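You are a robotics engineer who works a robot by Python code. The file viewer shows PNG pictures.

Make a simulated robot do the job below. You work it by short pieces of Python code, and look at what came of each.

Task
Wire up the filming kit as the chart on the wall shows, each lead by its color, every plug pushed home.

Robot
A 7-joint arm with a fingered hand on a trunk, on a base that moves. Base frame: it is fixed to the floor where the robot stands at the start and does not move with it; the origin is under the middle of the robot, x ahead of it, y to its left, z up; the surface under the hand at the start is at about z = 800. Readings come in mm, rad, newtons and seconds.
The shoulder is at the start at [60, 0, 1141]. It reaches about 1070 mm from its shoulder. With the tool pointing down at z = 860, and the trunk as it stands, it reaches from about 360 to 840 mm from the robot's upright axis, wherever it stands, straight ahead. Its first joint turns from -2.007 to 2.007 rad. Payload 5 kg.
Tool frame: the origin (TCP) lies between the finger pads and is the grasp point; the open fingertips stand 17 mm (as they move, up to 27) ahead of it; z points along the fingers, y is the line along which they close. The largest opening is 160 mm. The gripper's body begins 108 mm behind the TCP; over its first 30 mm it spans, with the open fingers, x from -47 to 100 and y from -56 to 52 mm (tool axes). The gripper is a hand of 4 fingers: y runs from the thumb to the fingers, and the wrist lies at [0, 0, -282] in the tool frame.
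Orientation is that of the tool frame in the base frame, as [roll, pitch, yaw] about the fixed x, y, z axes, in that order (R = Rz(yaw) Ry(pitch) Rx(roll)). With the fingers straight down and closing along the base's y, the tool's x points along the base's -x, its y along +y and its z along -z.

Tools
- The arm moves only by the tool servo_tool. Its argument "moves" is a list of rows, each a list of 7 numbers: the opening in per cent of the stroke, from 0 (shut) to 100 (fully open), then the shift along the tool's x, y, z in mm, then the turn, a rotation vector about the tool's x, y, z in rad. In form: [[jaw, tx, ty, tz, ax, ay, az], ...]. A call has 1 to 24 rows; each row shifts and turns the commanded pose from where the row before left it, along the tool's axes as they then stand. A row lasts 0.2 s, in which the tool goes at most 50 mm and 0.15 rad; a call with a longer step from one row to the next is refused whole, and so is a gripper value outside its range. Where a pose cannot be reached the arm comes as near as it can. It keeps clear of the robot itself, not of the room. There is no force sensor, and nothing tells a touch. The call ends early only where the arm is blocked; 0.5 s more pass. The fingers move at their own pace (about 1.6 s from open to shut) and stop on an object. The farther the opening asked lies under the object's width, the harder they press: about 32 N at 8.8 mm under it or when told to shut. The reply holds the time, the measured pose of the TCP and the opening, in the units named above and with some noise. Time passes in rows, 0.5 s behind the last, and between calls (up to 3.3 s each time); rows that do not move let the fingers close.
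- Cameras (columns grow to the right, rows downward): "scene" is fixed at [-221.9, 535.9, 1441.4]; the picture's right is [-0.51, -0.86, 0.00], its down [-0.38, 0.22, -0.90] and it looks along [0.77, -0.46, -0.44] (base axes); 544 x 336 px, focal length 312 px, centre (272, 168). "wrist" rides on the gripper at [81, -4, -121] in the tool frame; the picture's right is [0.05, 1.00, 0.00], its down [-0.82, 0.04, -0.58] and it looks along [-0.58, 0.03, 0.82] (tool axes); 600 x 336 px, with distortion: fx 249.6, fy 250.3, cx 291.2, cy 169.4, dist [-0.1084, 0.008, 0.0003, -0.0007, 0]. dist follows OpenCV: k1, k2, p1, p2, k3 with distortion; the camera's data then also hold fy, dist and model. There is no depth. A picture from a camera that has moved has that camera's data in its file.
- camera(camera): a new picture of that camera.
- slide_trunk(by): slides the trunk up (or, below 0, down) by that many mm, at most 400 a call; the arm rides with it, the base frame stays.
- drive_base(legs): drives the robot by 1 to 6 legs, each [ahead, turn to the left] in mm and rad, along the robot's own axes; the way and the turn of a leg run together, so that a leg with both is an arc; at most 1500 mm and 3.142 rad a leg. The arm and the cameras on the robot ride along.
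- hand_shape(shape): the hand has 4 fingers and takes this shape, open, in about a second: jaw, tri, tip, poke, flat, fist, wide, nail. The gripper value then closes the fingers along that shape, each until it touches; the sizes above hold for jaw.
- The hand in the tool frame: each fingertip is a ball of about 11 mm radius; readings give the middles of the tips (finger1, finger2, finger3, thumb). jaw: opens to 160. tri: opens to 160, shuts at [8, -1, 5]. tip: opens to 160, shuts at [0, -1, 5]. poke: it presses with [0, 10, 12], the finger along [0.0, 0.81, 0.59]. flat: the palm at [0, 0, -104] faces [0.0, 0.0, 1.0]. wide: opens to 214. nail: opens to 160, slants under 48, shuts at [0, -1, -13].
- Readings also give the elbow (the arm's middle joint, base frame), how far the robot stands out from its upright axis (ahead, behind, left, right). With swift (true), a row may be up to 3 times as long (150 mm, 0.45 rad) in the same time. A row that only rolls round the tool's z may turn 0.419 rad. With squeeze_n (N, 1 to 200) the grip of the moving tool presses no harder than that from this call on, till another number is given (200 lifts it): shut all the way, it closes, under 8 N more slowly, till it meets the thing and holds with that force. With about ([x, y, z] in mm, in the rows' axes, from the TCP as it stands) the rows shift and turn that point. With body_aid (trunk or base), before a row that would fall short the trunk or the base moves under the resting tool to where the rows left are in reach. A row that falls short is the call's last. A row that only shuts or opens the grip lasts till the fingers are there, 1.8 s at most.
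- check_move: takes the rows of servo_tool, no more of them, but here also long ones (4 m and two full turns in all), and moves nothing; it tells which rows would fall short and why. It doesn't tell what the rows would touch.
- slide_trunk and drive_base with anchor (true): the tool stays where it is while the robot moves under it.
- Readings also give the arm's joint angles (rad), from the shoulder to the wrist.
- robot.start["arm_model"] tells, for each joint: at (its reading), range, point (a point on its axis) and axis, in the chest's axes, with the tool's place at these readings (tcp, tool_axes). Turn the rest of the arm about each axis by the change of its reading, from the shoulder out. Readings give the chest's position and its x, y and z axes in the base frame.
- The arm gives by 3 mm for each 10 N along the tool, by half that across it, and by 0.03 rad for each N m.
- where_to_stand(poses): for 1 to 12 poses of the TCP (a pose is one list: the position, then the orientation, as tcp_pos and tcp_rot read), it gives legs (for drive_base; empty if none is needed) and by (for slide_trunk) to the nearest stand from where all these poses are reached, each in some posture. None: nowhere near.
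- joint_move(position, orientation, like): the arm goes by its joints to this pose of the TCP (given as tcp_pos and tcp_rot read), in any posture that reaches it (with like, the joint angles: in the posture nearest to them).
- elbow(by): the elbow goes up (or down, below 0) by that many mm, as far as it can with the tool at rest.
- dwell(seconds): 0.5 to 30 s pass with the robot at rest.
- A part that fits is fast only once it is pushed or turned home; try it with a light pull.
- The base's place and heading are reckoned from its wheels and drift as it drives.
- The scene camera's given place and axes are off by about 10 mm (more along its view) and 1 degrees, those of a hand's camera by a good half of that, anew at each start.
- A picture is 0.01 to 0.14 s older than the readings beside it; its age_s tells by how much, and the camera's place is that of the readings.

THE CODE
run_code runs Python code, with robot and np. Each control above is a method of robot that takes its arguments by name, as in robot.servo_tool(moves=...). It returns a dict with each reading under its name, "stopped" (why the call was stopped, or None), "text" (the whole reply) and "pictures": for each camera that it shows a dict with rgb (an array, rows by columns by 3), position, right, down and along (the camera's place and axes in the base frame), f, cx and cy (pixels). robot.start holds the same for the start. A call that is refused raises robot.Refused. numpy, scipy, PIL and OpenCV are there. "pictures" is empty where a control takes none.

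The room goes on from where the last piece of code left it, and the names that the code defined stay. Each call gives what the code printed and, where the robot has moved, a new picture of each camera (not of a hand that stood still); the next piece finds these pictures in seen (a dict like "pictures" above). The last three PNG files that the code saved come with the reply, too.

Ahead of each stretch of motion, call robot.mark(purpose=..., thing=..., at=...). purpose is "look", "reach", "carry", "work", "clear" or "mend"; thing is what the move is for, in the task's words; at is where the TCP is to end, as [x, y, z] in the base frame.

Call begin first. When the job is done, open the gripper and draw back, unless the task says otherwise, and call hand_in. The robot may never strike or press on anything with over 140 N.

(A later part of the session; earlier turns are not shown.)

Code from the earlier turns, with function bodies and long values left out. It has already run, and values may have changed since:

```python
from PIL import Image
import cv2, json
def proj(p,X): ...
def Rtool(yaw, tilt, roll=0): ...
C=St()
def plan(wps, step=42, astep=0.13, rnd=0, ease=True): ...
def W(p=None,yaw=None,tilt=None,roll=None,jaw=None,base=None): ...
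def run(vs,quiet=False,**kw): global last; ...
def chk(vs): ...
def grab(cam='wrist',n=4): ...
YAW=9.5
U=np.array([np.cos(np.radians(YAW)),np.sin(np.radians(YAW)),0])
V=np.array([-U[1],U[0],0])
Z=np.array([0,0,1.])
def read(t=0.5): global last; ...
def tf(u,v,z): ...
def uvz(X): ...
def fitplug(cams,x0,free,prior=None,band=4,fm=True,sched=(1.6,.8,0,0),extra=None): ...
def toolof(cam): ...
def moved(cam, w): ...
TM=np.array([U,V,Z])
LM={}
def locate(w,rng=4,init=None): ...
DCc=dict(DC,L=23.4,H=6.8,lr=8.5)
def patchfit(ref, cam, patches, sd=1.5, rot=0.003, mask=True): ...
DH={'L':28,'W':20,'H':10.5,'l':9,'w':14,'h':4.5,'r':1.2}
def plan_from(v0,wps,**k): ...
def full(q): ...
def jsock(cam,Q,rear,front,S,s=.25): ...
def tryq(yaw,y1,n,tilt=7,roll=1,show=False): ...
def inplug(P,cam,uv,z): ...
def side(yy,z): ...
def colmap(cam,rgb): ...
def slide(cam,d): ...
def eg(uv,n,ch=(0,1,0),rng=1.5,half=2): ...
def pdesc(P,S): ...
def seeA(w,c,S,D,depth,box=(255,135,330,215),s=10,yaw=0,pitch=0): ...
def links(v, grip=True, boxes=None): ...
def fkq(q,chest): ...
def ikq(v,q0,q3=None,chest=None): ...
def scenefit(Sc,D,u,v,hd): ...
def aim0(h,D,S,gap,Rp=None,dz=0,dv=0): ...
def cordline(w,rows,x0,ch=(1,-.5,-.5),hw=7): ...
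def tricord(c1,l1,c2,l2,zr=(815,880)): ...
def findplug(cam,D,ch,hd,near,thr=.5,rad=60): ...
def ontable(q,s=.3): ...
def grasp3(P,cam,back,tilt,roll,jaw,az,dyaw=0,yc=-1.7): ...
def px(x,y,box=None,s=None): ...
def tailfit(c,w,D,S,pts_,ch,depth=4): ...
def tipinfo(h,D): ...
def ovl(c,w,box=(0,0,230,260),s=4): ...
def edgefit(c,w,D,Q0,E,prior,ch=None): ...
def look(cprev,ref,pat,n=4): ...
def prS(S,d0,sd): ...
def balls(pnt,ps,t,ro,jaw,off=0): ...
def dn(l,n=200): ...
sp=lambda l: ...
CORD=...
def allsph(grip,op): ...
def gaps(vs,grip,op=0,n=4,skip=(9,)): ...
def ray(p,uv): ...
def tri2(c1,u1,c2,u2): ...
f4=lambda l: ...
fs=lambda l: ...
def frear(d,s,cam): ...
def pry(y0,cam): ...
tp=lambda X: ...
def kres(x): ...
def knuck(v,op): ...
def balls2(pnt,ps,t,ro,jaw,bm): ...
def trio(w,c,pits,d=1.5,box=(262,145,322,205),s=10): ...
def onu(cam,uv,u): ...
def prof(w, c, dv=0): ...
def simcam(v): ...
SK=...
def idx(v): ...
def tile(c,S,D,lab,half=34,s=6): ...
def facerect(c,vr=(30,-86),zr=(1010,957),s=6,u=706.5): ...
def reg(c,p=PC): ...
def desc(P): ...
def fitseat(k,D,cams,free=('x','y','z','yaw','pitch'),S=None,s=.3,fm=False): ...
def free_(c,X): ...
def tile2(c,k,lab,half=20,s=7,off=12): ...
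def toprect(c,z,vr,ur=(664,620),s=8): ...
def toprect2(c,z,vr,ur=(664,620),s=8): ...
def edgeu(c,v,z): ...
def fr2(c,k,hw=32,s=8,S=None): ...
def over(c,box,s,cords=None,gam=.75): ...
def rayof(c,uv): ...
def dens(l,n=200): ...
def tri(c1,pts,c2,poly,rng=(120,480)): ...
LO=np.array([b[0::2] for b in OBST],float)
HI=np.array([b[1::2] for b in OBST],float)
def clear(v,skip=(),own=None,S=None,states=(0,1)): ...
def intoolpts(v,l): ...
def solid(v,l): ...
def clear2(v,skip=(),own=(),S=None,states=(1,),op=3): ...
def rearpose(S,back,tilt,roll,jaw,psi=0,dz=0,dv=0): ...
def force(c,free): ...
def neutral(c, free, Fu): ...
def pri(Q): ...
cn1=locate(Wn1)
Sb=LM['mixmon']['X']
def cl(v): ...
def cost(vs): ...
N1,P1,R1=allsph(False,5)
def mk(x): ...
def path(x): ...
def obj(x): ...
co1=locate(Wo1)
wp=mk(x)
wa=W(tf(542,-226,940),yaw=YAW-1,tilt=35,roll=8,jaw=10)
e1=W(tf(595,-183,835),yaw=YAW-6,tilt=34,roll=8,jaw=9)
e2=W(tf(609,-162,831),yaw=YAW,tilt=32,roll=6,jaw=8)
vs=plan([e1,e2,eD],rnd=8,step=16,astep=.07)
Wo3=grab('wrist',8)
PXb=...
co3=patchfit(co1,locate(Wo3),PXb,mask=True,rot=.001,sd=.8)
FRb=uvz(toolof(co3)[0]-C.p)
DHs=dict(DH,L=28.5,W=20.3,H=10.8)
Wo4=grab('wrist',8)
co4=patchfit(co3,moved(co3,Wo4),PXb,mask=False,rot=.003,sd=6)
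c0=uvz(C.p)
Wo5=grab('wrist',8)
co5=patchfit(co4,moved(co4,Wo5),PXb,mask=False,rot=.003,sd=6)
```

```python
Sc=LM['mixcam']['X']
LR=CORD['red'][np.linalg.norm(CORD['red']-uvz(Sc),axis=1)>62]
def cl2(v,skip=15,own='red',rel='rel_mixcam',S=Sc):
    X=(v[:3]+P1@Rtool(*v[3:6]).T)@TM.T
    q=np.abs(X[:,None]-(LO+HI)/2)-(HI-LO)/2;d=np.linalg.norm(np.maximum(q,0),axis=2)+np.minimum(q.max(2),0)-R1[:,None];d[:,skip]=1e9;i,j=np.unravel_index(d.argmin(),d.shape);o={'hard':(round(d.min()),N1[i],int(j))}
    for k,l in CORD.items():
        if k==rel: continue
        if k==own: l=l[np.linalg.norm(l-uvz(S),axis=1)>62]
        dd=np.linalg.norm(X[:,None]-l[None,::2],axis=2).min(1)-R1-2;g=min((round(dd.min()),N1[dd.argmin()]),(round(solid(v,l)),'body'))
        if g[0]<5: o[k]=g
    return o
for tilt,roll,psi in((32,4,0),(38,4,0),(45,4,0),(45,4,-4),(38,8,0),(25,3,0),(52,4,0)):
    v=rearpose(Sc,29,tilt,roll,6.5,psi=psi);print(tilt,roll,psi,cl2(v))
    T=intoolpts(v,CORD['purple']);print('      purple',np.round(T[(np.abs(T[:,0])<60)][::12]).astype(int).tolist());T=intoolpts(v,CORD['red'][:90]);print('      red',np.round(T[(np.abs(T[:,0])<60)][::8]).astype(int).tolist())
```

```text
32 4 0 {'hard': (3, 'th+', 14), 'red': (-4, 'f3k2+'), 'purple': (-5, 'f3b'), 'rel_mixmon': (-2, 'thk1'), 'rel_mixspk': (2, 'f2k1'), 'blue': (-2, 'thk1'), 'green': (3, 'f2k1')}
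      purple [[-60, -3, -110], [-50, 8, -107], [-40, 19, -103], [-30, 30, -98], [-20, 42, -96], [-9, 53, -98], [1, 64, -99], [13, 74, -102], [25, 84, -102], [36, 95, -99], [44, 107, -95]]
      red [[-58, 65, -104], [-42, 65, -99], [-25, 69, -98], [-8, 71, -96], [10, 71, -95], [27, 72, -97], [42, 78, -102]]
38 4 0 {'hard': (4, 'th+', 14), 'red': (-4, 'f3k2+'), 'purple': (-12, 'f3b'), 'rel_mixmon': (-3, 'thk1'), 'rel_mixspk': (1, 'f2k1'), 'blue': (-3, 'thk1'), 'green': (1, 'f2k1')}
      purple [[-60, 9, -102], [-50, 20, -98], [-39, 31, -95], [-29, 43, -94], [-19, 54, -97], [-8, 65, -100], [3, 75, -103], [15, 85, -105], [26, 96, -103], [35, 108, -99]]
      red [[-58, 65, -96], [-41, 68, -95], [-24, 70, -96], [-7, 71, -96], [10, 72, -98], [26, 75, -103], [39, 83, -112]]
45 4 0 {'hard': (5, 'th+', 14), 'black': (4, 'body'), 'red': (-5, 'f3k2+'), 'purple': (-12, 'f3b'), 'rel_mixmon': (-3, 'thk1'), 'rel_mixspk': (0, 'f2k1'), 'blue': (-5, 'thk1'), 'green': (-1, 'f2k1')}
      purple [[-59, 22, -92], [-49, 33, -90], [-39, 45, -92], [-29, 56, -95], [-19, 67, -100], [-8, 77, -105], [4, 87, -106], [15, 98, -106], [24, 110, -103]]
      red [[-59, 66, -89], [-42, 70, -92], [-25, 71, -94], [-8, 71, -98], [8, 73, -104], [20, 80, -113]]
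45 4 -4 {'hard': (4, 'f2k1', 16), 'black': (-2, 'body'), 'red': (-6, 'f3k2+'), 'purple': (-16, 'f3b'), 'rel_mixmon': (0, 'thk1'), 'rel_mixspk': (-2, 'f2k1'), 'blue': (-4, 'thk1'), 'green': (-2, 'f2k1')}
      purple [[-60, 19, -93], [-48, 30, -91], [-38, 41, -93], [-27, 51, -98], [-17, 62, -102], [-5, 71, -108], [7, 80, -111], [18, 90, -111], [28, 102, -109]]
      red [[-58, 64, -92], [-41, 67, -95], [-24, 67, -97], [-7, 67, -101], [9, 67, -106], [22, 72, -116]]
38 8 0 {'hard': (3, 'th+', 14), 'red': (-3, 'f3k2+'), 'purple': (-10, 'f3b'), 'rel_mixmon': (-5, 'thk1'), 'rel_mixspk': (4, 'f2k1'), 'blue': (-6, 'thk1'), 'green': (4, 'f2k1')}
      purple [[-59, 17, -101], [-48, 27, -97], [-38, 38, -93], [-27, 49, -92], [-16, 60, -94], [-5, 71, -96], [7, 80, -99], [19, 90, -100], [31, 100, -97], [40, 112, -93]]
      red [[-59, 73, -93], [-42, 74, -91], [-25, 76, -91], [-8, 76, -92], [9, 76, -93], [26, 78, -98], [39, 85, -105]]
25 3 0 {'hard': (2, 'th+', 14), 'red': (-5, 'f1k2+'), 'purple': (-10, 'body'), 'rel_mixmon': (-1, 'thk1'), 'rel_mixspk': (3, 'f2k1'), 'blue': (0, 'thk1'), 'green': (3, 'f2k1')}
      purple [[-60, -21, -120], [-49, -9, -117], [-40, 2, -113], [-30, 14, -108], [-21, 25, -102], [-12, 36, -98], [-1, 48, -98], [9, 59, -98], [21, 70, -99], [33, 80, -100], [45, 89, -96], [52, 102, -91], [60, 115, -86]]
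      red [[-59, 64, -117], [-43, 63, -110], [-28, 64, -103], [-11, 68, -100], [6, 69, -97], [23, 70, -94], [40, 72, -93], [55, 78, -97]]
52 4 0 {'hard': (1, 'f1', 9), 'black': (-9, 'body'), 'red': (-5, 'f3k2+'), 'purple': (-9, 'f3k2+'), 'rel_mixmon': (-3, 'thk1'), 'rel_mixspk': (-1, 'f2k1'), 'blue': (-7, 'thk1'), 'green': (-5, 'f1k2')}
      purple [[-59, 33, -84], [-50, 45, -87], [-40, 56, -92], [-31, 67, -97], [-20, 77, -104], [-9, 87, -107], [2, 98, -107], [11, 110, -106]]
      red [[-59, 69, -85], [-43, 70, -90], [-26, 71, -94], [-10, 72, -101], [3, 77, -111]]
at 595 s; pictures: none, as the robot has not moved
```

```python
c0=uvz(C.p);print(c0)
run([W(tf(*(c0+d_))) for d_ in ([-5,0,.5],[-11,0,.8],[-18,.3,1.2])])
Wo6=grab('wrist',8);co6=patchfit(co5,moved(co5,Wo6),PXb,mask=False,rot=.003,sd=6);print(co6['ncc'],uvz(toolof(co6)[0]))
Image.fromarray(np.vstack([tile(co3,Sb,DHs,'before',32,9),tile(co6,Sb,DHs,'after',32,9)])).save('a.png')
top1=W(tf(560,-205,985),yaw=YAW,tilt=24,roll=4,jaw=30);top2=W(tf(620,-160,1060),tilt=10,roll=0,jaw=55,base=top1);top3=W(tf(688,-142,1085),tilt=0,roll=0,jaw=60,base=top1)
vsA=plan([W(e2[:3],jaw=9,base=e2),e1,W(wp[1][:3]*.4+wp[2][:3]*.6,tilt=36.4,roll=8.6,base=wp[1]),wp[1],wp[0],wa,top1,top2,top3],rnd=14,step=32,astep=.11);chk(vsA)
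for v in vsA: print(np.round(uvz(v[:3])),np.round(v[3:]),{k:round(g) for k,g in cl(v).items() if g<12})
c=simcam(top3);print({k:np.round(proj(c,LM[k]['X'])).astype(int).tolist() for k in SK})
```

```text
[ 632.86 -160.88  820.28]
t 596.2 tcp [635.1, -55.8, 822.7] err [2.17 1.1  1.22] roterr(mrad) [-2.  1. -1.] w 9.8 stop None
[0.98, 0.97, 0.98, 0.89, 0.93] [ 614.93 -160.74  822.68]
every row is in reach
fingertips at the last pose, as now bent (base frame): [[652.0, 91.0, 1100.0], [699.0, -11.0, 1096.0], [711.0, 101.0, 1101.0], [705.0, -48.0, 1096.0]]
[ 606. -166.  831.] [ 8. 32.  6.  9.] {'pink': 10, 'black': 3, 'purple': -6, 'green': 11}
[ 593. -185.  835.] [ 3. 34.  8.  9.] {'purple': 3, 'blue': 11, 'green': 11}
[ 575. -200.  838.] [-3. 36.  8. 10.] {'purple': 12, 'blue': 8}
[ 550. -204.  854.] [-3. 37.  5. 10.] {'black': 10, 'purple': 10, 'blue': 6}
[ 535. -214.  880.] [ 2. 37.  6. 10.] {'blue': 9}
[ 530. -222.  909.] [ 6. 36.  7. 10.] {}
[ 541. -224.  938.] [ 8. 35.  8. 11.] {}
[ 552. -215.  964.] [ 9. 29.  6. 21.] {}
[ 563. -203.  988.] [ 9. 23.  4. 31.] {}
[ 581. -189. 1011.] [10. 19.  3. 39.] {}
[ 599. -176. 1034.] [10. 15.  1. 46.] {}
[ 617. -163. 1056.] [ 9. 11.  0. 54.] {}
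[ 645. -153. 1069.] [10.  6.  0. 57.] {}
[ 674. -146. 1080.] [10.  2.  0. 59.] {}
[ 688. -142. 1085.] [10.  0.  0. 60.] {}
{'chglight': [531, 73], 'chgcam': [509, 68], 'chgmon': [485, 63], 'chgmix': [457, 59], 'mixpow': [381, 48], 'mixspk': [348, 44], 'mixcam': [315, 41], 'mixmon': [281, 39], 'mixmic': [248, 36], 'mixdrv': [214, 35], 'drive': [125, 34], 'light': [593, 149], 'speaker': [526, 139], 'campow': [429, 129], 'camvid': [381, 124], 'monpow': [259, 115], 'monvid': [201, 112], 'mic': [72, 108]}
at 596 s; pictures: scene, wrist, a.png
```

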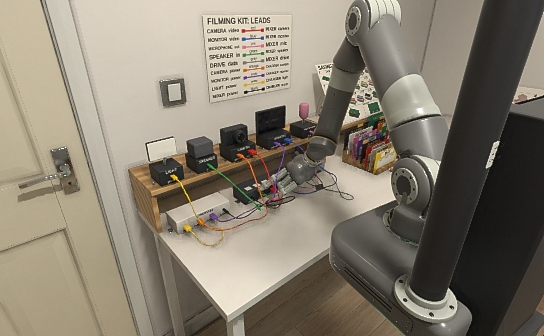

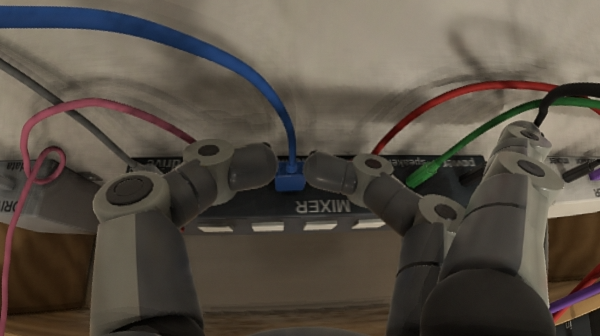

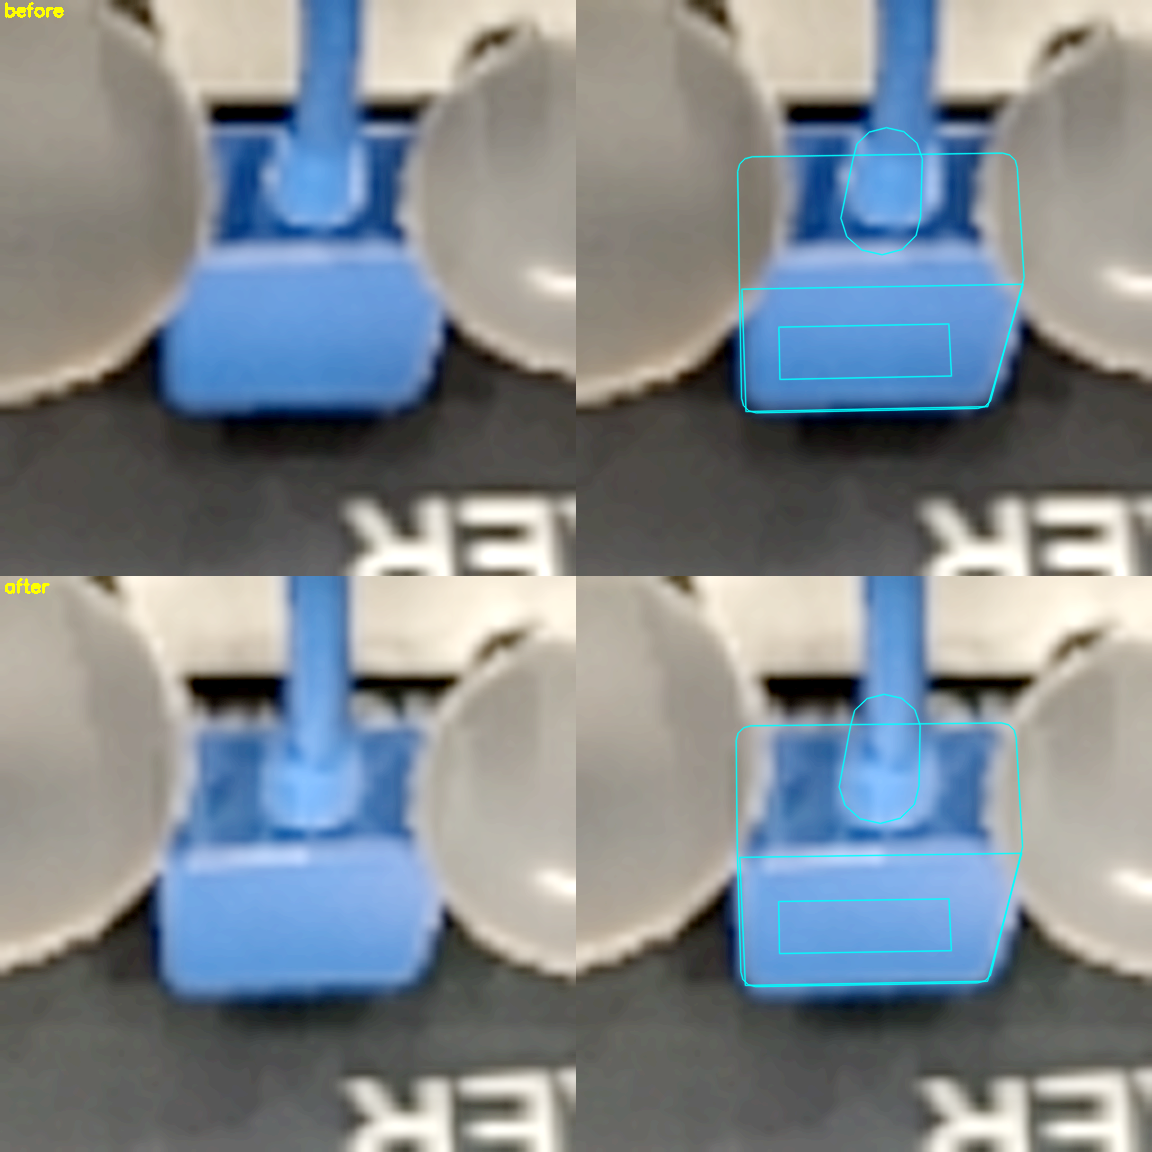

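```python
robot.mark(purpose='look',thing='all plugs from above: are they home',at=[float(x) for x in top3[:3]])
first=W(tf(610,-161,830),jaw=9)
vsA=[first]+plan_from(first,[e1,W(wp[1][:3]*.4+wp[2][:3]*.6,tilt=36.4,roll=8.6,base=wp[1]),wp[1],wp[0],wa,top1,top2,top3],rnd=14,step=32,astep=.11)
run(vsA)
Wt=grab('wrist',3);Wt=grab('wrist',32);ct=locate(Wt);print(ct['n'],ct['sd'],uvz(ct['position']))
Image.fromarray(np.clip(255*(Wt['rgb'][:200]/255.)**.7,0,255).astype(np.uint8)).resize((1800,600),Image.LANCZOS).save('a.png')
```

```text
t 600.1 tcp [700.3, -29.5, 1085.2] err [-1.7 -3.   0.2] roterr(mrad) [ 3.  4. -2.] w 94.3 stop None
8 [0.33 0.38 0.38] [ 609.55 -149.   1209.67]
at 600 s; pictures: scene, wrist, a.png
```

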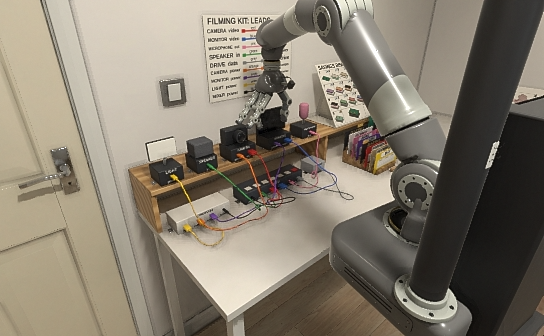

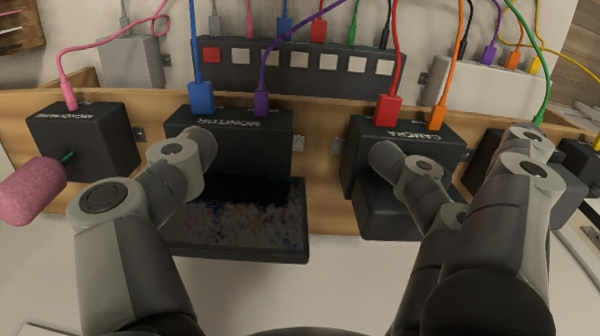

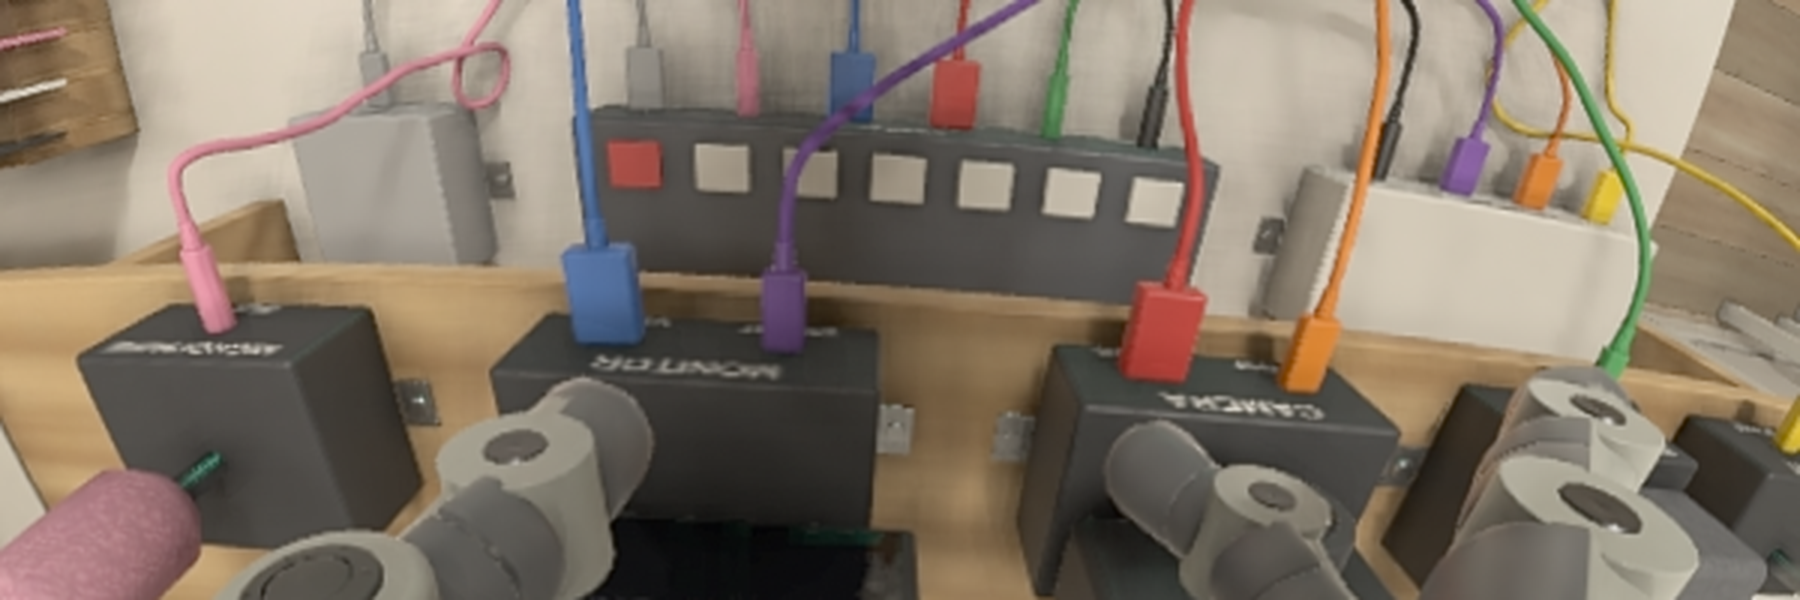

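```python
HH=dict(chglight=7.5,chgcam=7.5,chgmon=7.5,chgmix=10,mixpow=10,mixspk=9,mixcam=10.8,mixmon=10.8,mixmic=9,mixdrv=7.5,drive=7.5,light=7.5,speaker=9,campow=7.5,camvid=10.8,monpow=7.5,monvid=10.8,mic=9)
def strip(c,ks,s=9):
    row=[]
    for k in ks:
        s_=uvz(LM[k]['X']);im=toprect(c,s_[2]+HH[k]/2-.4,(s_[1]+16,s_[1]-16),ur=(s_[0]+14,s_[0]-36),s=s)
        im=np.ascontiguousarray(np.clip(255*(np.clip(im,0,255)/200)**.6,0,255).astype(np.uint8))
        for u_ in(0,-28): im[int((14-u_)*s),:30]=(0,255,255);im[int((14-u_)*s),-30:]=(0,255,255)
        cv2.putText(im,k,(4,16),0,.55,(255,255,0),2);row.append(im)
    return np.hstack(row)
Image.fromarray(np.vstack([strip(ct,['light','campow','camvid','monpow','monvid','mic']),strip(ct,['mixpow','mixspk','mixcam','mixmon','mixmic','mixdrv']),strip(ct,['chglight','chgcam','chgmon','chgmix','drive','speaker'])])).save('a.png')
```

```text
Traceback (most recent call last):
  File "code611", line 10, in <module>
    Image.fromarray(np.vstack([strip(ct,['light','campow','camvid','monpow','monvid','mic']),strip(ct,['mixpow','mixspk','mixcam','mixmon','mixmic','mixdrv']),strip(ct,['chglight','chgcam','chgmon','chgmix','drive','speaker'])])).save('a.png')
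                    ~~~~~~~~~^^^^^^^^^^^^^^^^^^^^^^^^^^^^^^^^^^^^^^^^^^^^^^^^^^^^^^^^^^^^^^^^^^^^^^^^^^^^^^^^^^^^^^^^^^^^^^^^^^^^^^^^^^^^^^^^^^^^^^^^^^^^^^^^^^^^^^^^^^^^^^^^^^^^^^^^^^^^^^^^^^^^^^^^^^^^^^^^^^^^^^^^^^^^^^^^^^^^^^^
ValueError: all the input array dimensions except for the concatenation axis must match exactly, but along dimension 1, the array at index 0 has size 1728 and the array at index 1 has size 1729
at 600 s; pictures: none, as the robot has not moved
```

```python
def sheet(c): return np.vstack([strip(c,ks)[:,:1728] for ks in(['light','campow','camvid','monpow','monvid','mic'],['mixpow','mixspk','mixcam','mixmon','mixmic','mixdrv'],['chglight','chgcam','chgmon','chgmix','drive','speaker'])])
Image.fromarray(sheet(ct)).save('a.png')
```

```text
at 600 s; pictures: a.png
```

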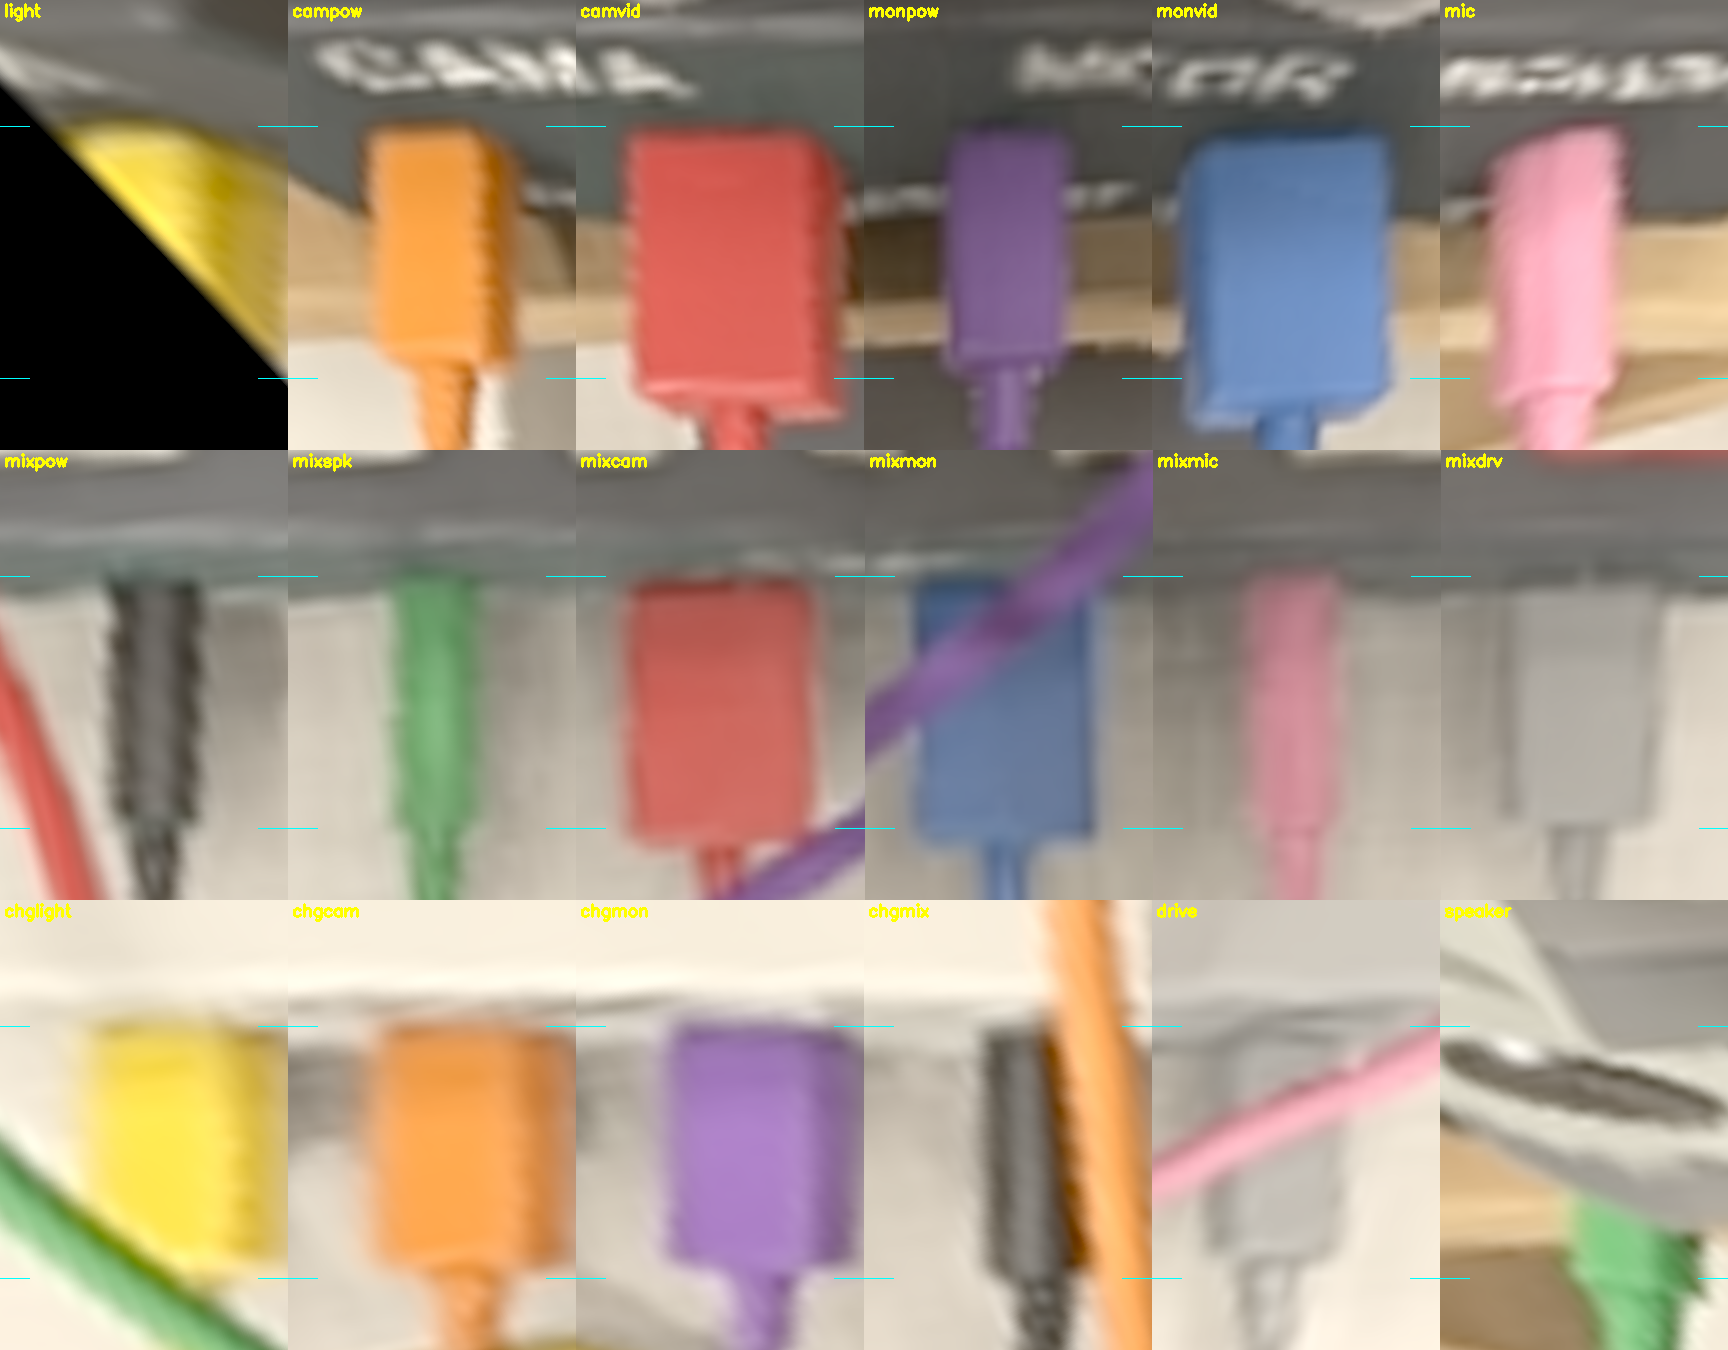

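```python
Sd=LM['drive']['X'];sd_=uvz(Sd)
def enhs(im):
    g=im.astype(float).mean(2);lo,hi=np.percentile(g[g>0],[2,99]);return np.clip((im-lo)/(hi-lo)*255,0,255).astype(np.uint8)
row=[]
for nm in('ct','cb4','cb8','cn1','co1'):
    c=globals()[nm];im=np.ascontiguousarray(enhs(toprect(c,sd_[2]+3.3,(sd_[1]+17,sd_[1]-17),ur=(sd_[0]+18,sd_[0]-36),s=10)))[:540,:340]
    im=np.ascontiguousarray(im)
    for u_ in(0,-24): im[int((18-u_)*10),:30]=(255,0,0);im[int((18-u_)*10),-30:]=(255,0,0)
    d_=uvz(Sd-c['position']);cv2.putText(im,'%s %.1f %.1f'%(nm,d_[1]/d_[0],d_[2]/d_[0]),(4,16),0,.55,(255,0,0),2);row.append(im)
r2=[]
for nm in('cn1','co1','cn2','cn4','co3'):
    c=globals()[nm];im=np.ascontiguousarray(enhs(facerect(c,(sd_[1]+21.25,sd_[1]-21.25),(852,798),8,sd_[0]))[:432,:340]);
    for x_ in(170-49,170+49): im[int((852-823.8)*8)-70:int((852-823.8)*8)-45,x_]=(255,0,0)
    for y_ in(-30,30): im[int((852-823.8)*8)+y_,60:90]=(255,0,0)
    d_=uvz(Sd-c['position']);cv2.putText(im,'%s %.1f %.1f'%(nm,d_[1]/d_[0],d_[2]/d_[0]),(4,16),0,.55,(255,0,0),2);r2.append(im)
Image.fromarray(np.vstack([np.hstack(row),np.hstack(r2)])).save('a.png')
```

```text
at 600 s; pictures: a.png
```

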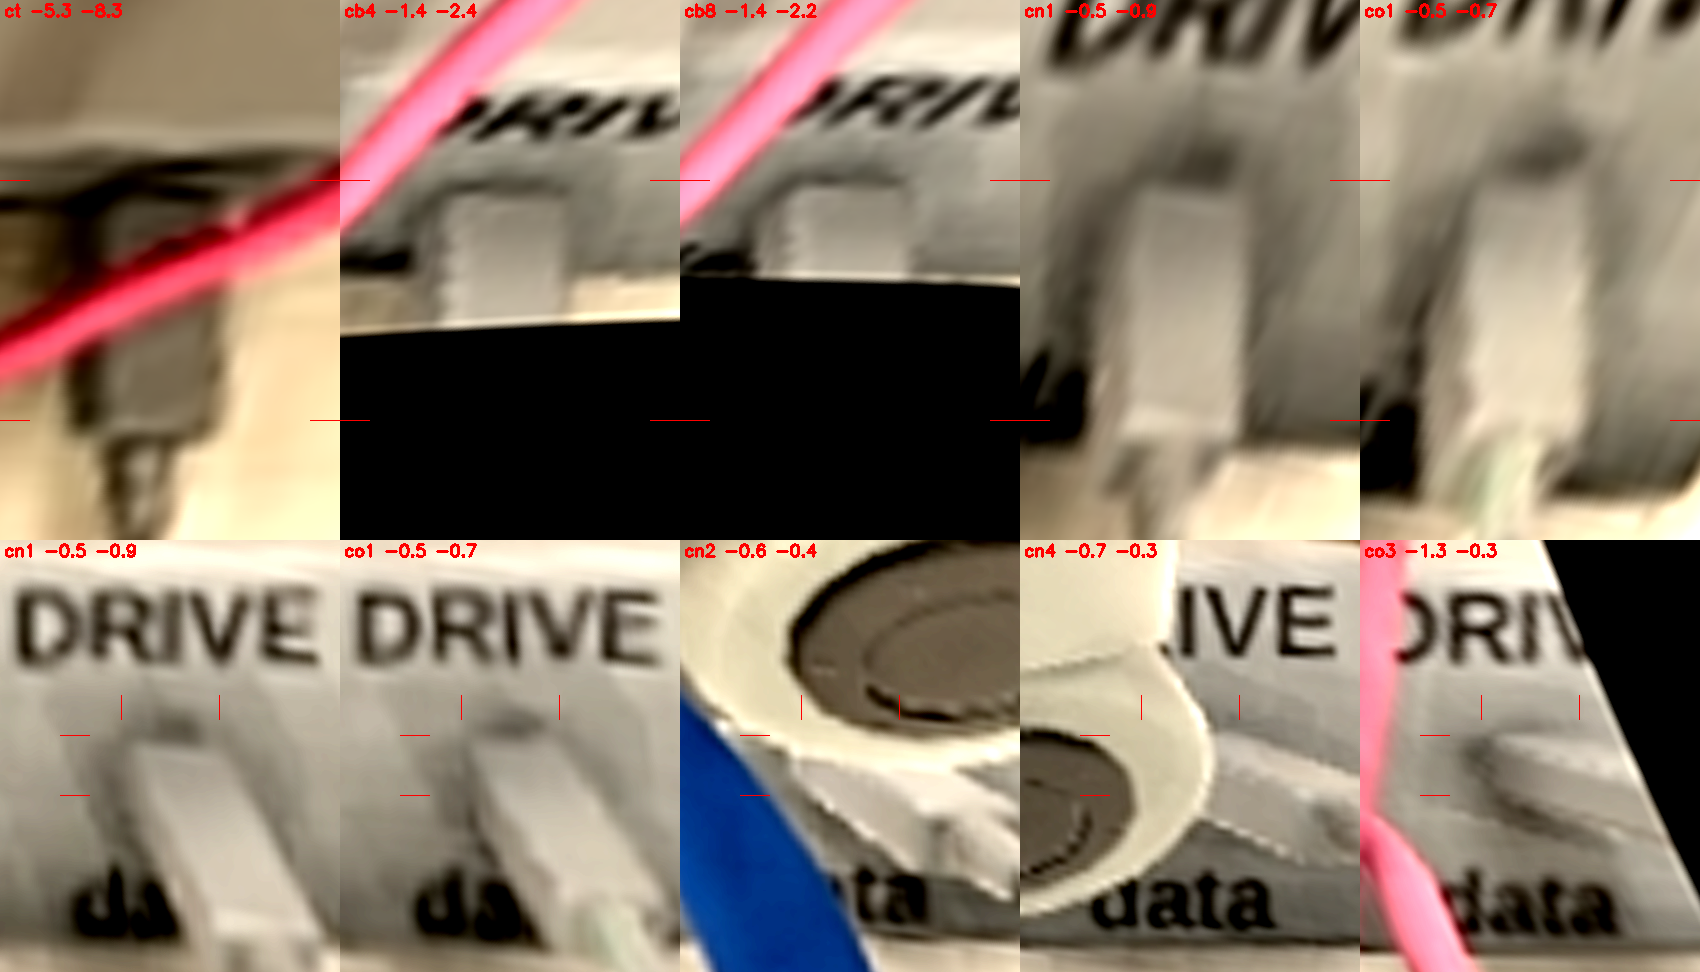

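```python
N1,P1,R1=allsph(False,4);LO[13,0]=630
def cl3(v,skip=13,own='grey',S=Sd,lim=9,SP=None):
    N_,P_,R_=(N1,P1,R1) if SP is None else SP
    X=(v[:3]+P_@Rtool(*v[3:6]).T)@TM.T
    q=np.abs(X[:,None]-(LO+HI)/2)-(HI-LO)/2;d=np.linalg.norm(np.maximum(q,0),axis=2)+np.minimum(q.max(2),0)-R_[:,None];d[:,skip]=1e9;i,j=np.unravel_index(d.argmin(),d.shape);o={'hard':(round(d.min()),N_[i],int(j))}
    for k,l in CORD.items():
        if k==own: l=l[np.linalg.norm(l-uvz(S),axis=1)>58]
        dd=np.linalg.norm(X[:,None]-l[None,::2],axis=2).min(1)-R_-2;g=min((round(dd.min()),N_[dd.argmin()]),(round(solid(v,l)),'body'))
        if g[0]<lim: o[k]=g
    return o
for tilt in(25,32,40,48):
    for roll in(4,10,16): v=rearpose(Sd,24,tilt,roll,4.4);print(tilt,roll,cl3(v),'| curled',cl3(v,SP=allsph(True,4),lim=0))
dpre=rearpose(Sd,36,38,9,6.5,dz=10)
d1=W(tf(625,-290,1060),yaw=YAW,tilt=18,roll=4,jaw=30);d2=W(tf(588,-420,960),tilt=36,roll=9,jaw=12,base=d1);d3=W(tf(592,-420,865),tilt=38,jaw=10,base=d2);d4=W(tf(598,-393.5,842),base=d3)
vs=plan([d1,d2,d3,d4],rnd=35);chk(vs+[dpre,rearpose(Sd,14,38,9,4.4)])
for v in vs: print(np.round(uvz(v[:3])),np.round(v[3:]),cl3(v,lim=25))
```

```text
25 4 {'hard': (0, 'f3', 0), 'pink': (-2, 'f2k1'), 'grey': (2, 'f1')} | curled {'hard': (-1, 'f3', 0), 'pink': (-2, 'f2k1')}
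25 10 {'hard': (11, 'f3', 0), 'pink': (-1, 'f2k1')} | curled {'hard': (1, 'f3', 0), 'pink': (-1, 'f2k1')}
25 16 {'hard': (13, 'th', 9), 'pink': (0, 'f2k1')} | curled {'hard': (6, 'f3', 0)}
32 4 {'hard': (3, 'f3', 0), 'pink': (-1, 'f2k1'), 'grey': (-2, 'f1')} | curled {'hard': (-4, 'f1', 9), 'pink': (-2, 'f1+')}
32 10 {'hard': (13, 'f3', 0), 'pink': (0, 'f2k1')} | curled {'hard': (2, 'f3', 0)}
32 16 {'hard': (12, 'thk1', 9), 'pink': (1, 'f2k1')} | curled {'hard': (8, 'f3', 0)}
40 4 {'hard': (7, 'f3', 0), 'pink': (1, 'f2k1'), 'grey': (-7, 'f1')} | curled {'hard': (-8, 'f1', 9), 'pink': (-6, 'f1k1')}
40 10 {'hard': (13, 'th', 9), 'pink': (2, 'f2k1'), 'grey': (5, 'f1')} | curled {'hard': (2, 'f1', 9)}
40 16 {'hard': (9, 'thk1', 9), 'pink': (3, 'f2k1')} | curled {'hard': (9, 'thk1', 9)}
48 4 {'hard': (3, 'f1', 9), 'pink': (-1, 'f1k1'), 'grey': (-10, 'f1')} | curled {'hard': (-11, 'f1', 9), 'pink': (-11, 'f1k1')}
48 10 {'hard': (11, 'th', 9), 'pink': (2, 'f2k1'), 'grey': (-1, 'f1')} | curled {'hard': (-1, 'f1', 9), 'pink': (-2, 'f1k1')}
48 16 {'hard': (7, 'thk1', 9), 'pink': (3, 'f2k1')} | curled {'hard': (7, 'thk1', 9)}
every row is in reach
fingertips at the last pose, as now bent (base frame): [[639.0, -163.0, 834.0], [686.0, -222.0, 824.0], [686.0, -161.0, 870.0], [704.0, -338.0, 808.0]]
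[ 680. -161. 1082.] [10.  2.  1. 56.] {'hard': (22, 'f3', 28)}
[ 664. -198. 1076.] [10.  7.  2. 49.] {'hard': (29, 'f3', 29)}
[ 648. -235. 1069.] [10. 11.  3. 41.] {'hard': (59, 'f3', 28)}
[ 633. -273. 1062.] [ 9. 16.  4. 34.] {'hard': (83, 'f2', 24)}
[ 620. -308. 1046.] [10. 21.  5. 28.] {'hard': (85, 'f3', 5)}
[ 611. -340. 1021.] [10. 25.  6. 23.] {'hard': (68, 'f3', 24)}
[ 602. -372.  997.] [10. 29.  7. 19.] {'hard': (59, 'f3', 24)}
[ 593. -403.  972.] [ 9. 34.  8. 14.] {'hard': (67, 'f3', 24)}
[ 589. -419.  935.] [10. 36.  9. 12.] {'hard': (49, 'thk2', 10)}
[ 591. -420.  894.] [10. 37.  9. 11.] {'hard': (33, 'thk2', 10), 'blue': (15, 'f1')}
[ 595. -409.  855.] [10. 38.  9. 10.] {'hard': (45, 'thk2', 10), 'blue': (18, 'f1k1')}
[ 598. -394.  842.] [10. 38.  9. 10.] {'hard': (35, 'th', 9), 'blue': (15, 'f1k1+')}
at 600 s; pictures: scene, wrist
```

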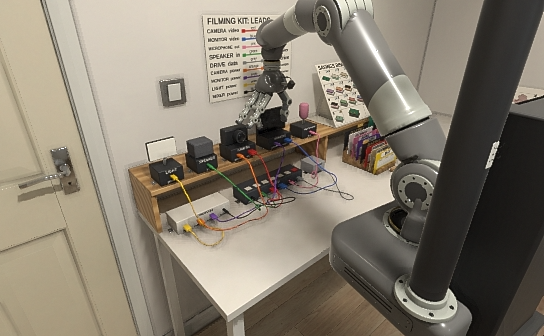

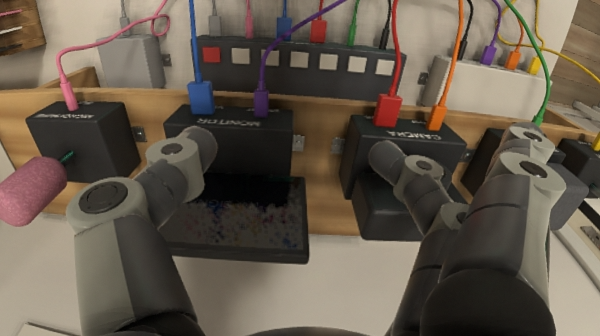

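```python
robot.mark(purpose='mend',thing='grey lead: plug in DRIVE data is 1.5 mm short, push it home',at=[float(x) for x in rearpose(Sd,24,30,14,4.4)[:3]])
d2=W(tf(590,-418,960),tilt=29,roll=12,jaw=12,base=d1);d3=W(tf(595,-416,868),tilt=30,roll=14,jaw=10,base=d2);d4=W(tf(603,-392,840),base=d3)
vs=plan([d1,d2,d3,d4],rnd=35);chk(vs+[rearpose(Sd,36,30,14,6.5),rearpose(Sd,14,30,14,4.4)])
for v in vs[6:]: print(np.round(uvz(v[:3])),np.round(v[3:]),cl3(v,lim=25))
run(vs)
Wd1=grab('wrist',2);Wd1=grab('wrist',10);cd1_=locate(Wd1);print(cd1_['n'],uvz(toolof(cd1_)[0]-C.p))
DCs=dict(DCc,L=24,H=7.3)
Image.fromarray(tile(cd1_,Sd,DCs,'now',36,10)).save('a.png')
```

```text
every row is in reach
fingertips at the last pose, as now bent (base frame): [[638.0, -166.0, 850.0], [685.0, -223.0, 830.0], [691.0, -165.0, 879.0], [703.0, -337.0, 804.0]]
[ 603. -371.  997.] [10. 25.  9. 19.] {'hard': (58, 'f3', 24)}
[ 595. -401.  971.] [ 9. 28. 11. 14.] {'hard': (65, 'f3', 24)}
[ 592. -417.  934.] [10. 29. 13. 12.] {'hard': (48, 'thk2', 10)}
[ 594. -416.  894.] [ 9. 30. 13. 11.] {'hard': (34, 'thk2', 10), 'blue': (17, 'f1')}
[ 599. -405.  855.] [10. 30. 14. 10.] {'hard': (45, 'thk2', 10), 'blue': (18, 'f1+')}
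[ 603. -392.  840.] [10. 30. 14. 10.] {'hard': (32, 'th', 9), 'blue': (17, 'f1k1+')}
t 603.0 tcp [657.3, -289.5, 837.3] err [-2.13 -2.4  -2.7 ] roterr(mrad) [ 4. -1.  3.] w 15.4 stop None
0 [-2.02 -1.63 -1.26]
at 603 s; pictures: scene, wrist, a.png
```

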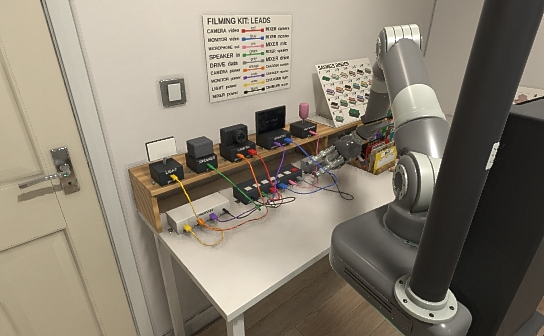

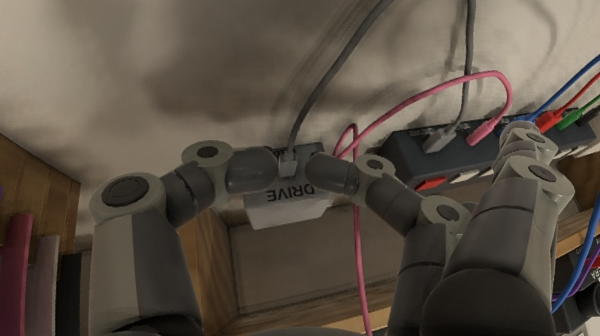

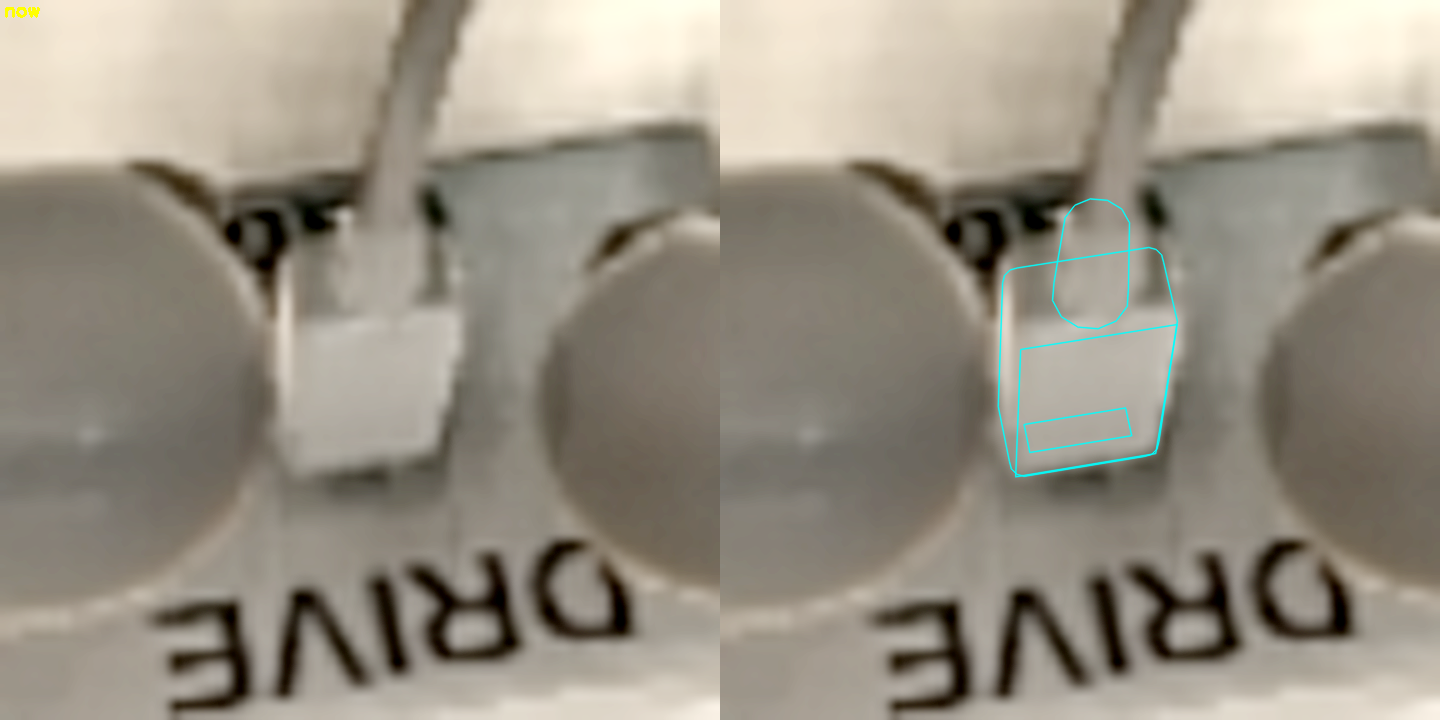

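```python
PD=[(tf(655.8,-392.6,841),V,21,Z,6.5),(tf(655.8,-392.6,848),V,22,Z,3),(tf(655.8,-378,802),V,8,Z,4)]
cd1_=patchfit(cn1,cd1_,PD,mask=False,rot=.001,sd=1.);print(cd1_['ncc'],cd1_['dev']);FRd=uvz(toolof(cd1_)[0]-C.p);print(FRd)
S=Sd;Pd=fitplug([cd1_,cn1,co1],dict(DCs,r=1.4,x=S[0],y=S[1],z=S[2],yaw=YAW,pitch=2,roll=0),['x','y','z','yaw','pitch'],sched=(.8,0,0),fm=True);desc(Pd)
dp=rearpose(Sd,32.5,30,14,6.2,dz=-1,dv=.3);dp[:3]-=(FRd+[0,0,.8])@TM
vs=plan([W(dp[:3]+Z*9-U*5,jaw=7.5),dp],step=12,rnd=4,ease=False);print([np.round(uvz(v[:3])).tolist() for v in vs]);run(vs)
Wd2=grab('wrist',2);Wd2=grab('wrist',10);cd2_=patchfit(cd1_,moved(cd1_,Wd2),PD[:2],mask=False,rot=.002,sd=2);print(cd2_['ncc'],uvz(toolof(cd2_)[0]),uvz(toolof(cd2_)[0]-C.p),np.round(uvz(np.array(last['tcp_pos'])),1))
Image.fromarray(tile(cd2_,Sd,DCs,'now',30,12)).save('a.png')
```

```text
[0.69, 0.84, 0.34] [0.22 0.68 0.95]
[-1.79 -0.95 -0.31]
front-S [-1.64  0.37  1.2 ] rear-S [-25.6    1.18   0.26] {'pitch': np.float64(2.3), 'roll': 0, 'L': 24, 'W': 12.2, 'H': 7.3, 'r': 1.4, 'rms': np.float64(0.5)} yaw -1.9 {'x': 0.28, 'y': 0.16, 'z': 0.2, 'yaw': 0.47, 'pitch': 0.47}
[[609.0, -391.0, 834.0], [615.0, -390.0, 828.0], [619.0, -390.0, 820.0]]
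t 604.1 tcp [675.2, -283.0, 820.3] err [-0.   -0.97  0.36] roterr(mrad) [ 4. -1.  5.] w 8.6 stop None
[0.93, 0.93] [ 618.67 -390.48  820.2 ] [-0.72 -0.88  0.26] [ 619.2 -390.6  820.3]
at 604 s; pictures: scene, wrist, a.png
```

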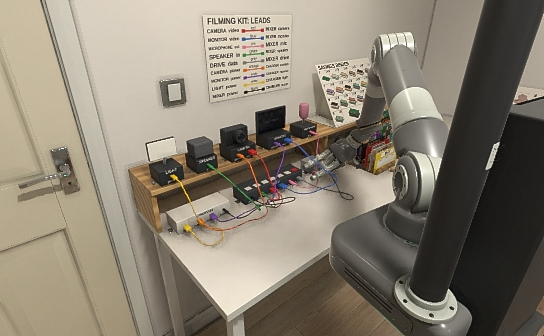

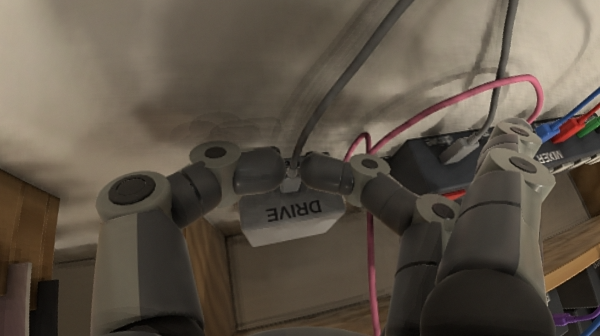

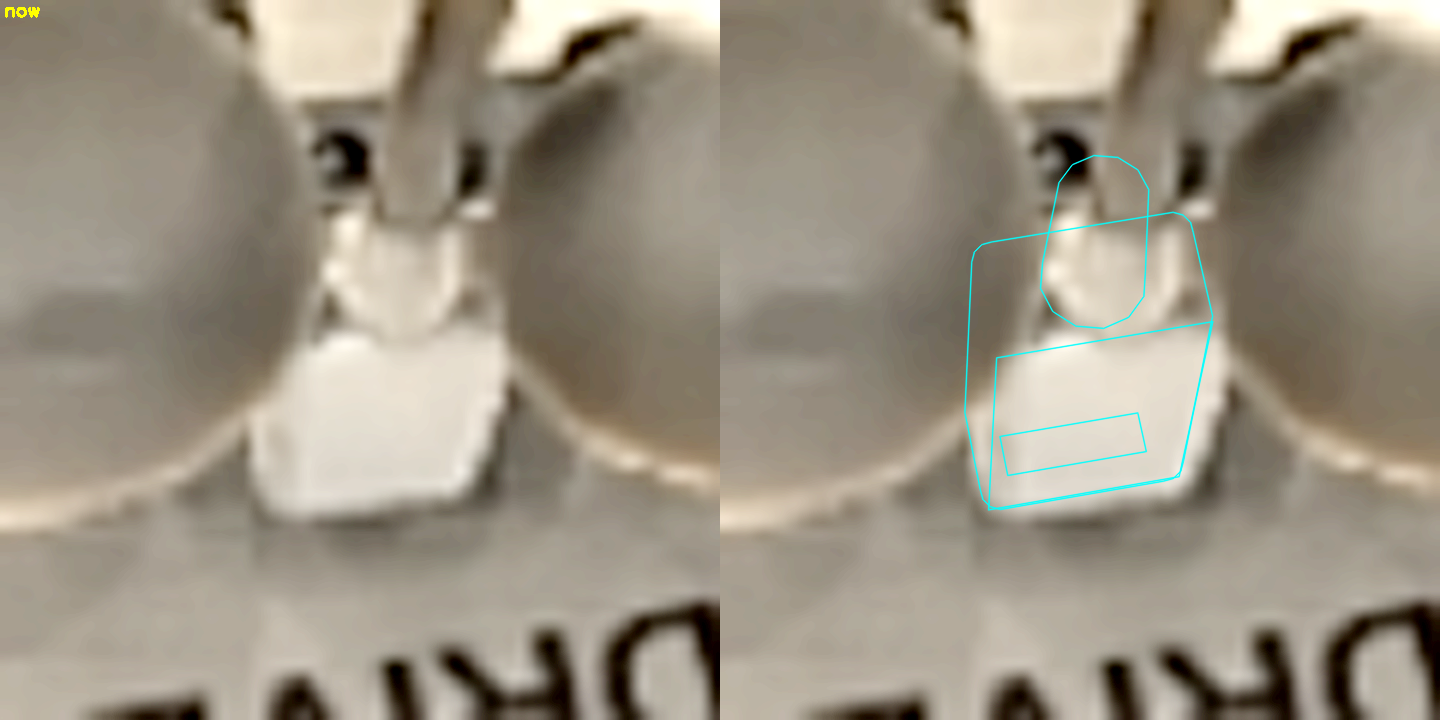

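```python
FRd=uvz(toolof(cd2_)[0]-C.p);c0=uvz(C.p)
run([W(jaw=4.3)]+[W(tf(*(c0+d_)),jaw=4.3) for d_ in ([4,-.3,.7],[8,-.4,.8],[11.5,-.8,1.1],[15,-.9,1.2])])
Wd3=grab('wrist',10);cd3_=patchfit(cd2_,moved(cd2_,Wd3),PD[:2],mask=False,rot=.003,sd=6);print(cd3_['ncc'],uvz(toolof(cd3_)[0]),np.round(uvz(np.array(last['tcp_pos'])),1));force(cd3_,FRd);print(last['fingertips'])
Image.fromarray(tile(cd3_,Sd,DCs,'now',30,12)).save('a.png')
```

```text
t 605.4 tcp [688.3, -281.2, 821.7] err [-1.84 -0.75  0.56] roterr(mrad) [ 4. -1.  3.] w 7.7 stop None
[0.97, 0.94] [ 632.83 -391.26  822.31] [ 632.4 -390.9  821.7]
force on plug (u,v,z) [ 4. -2. -3.]
[[29.9, 125.0, -15.4], [-0.9, 14.4, -11.6], [-29.8, 124.9, -15.9], [-0.1, -14.8, -14.3]]
at 605 s; pictures: scene, wrist, a.png
```

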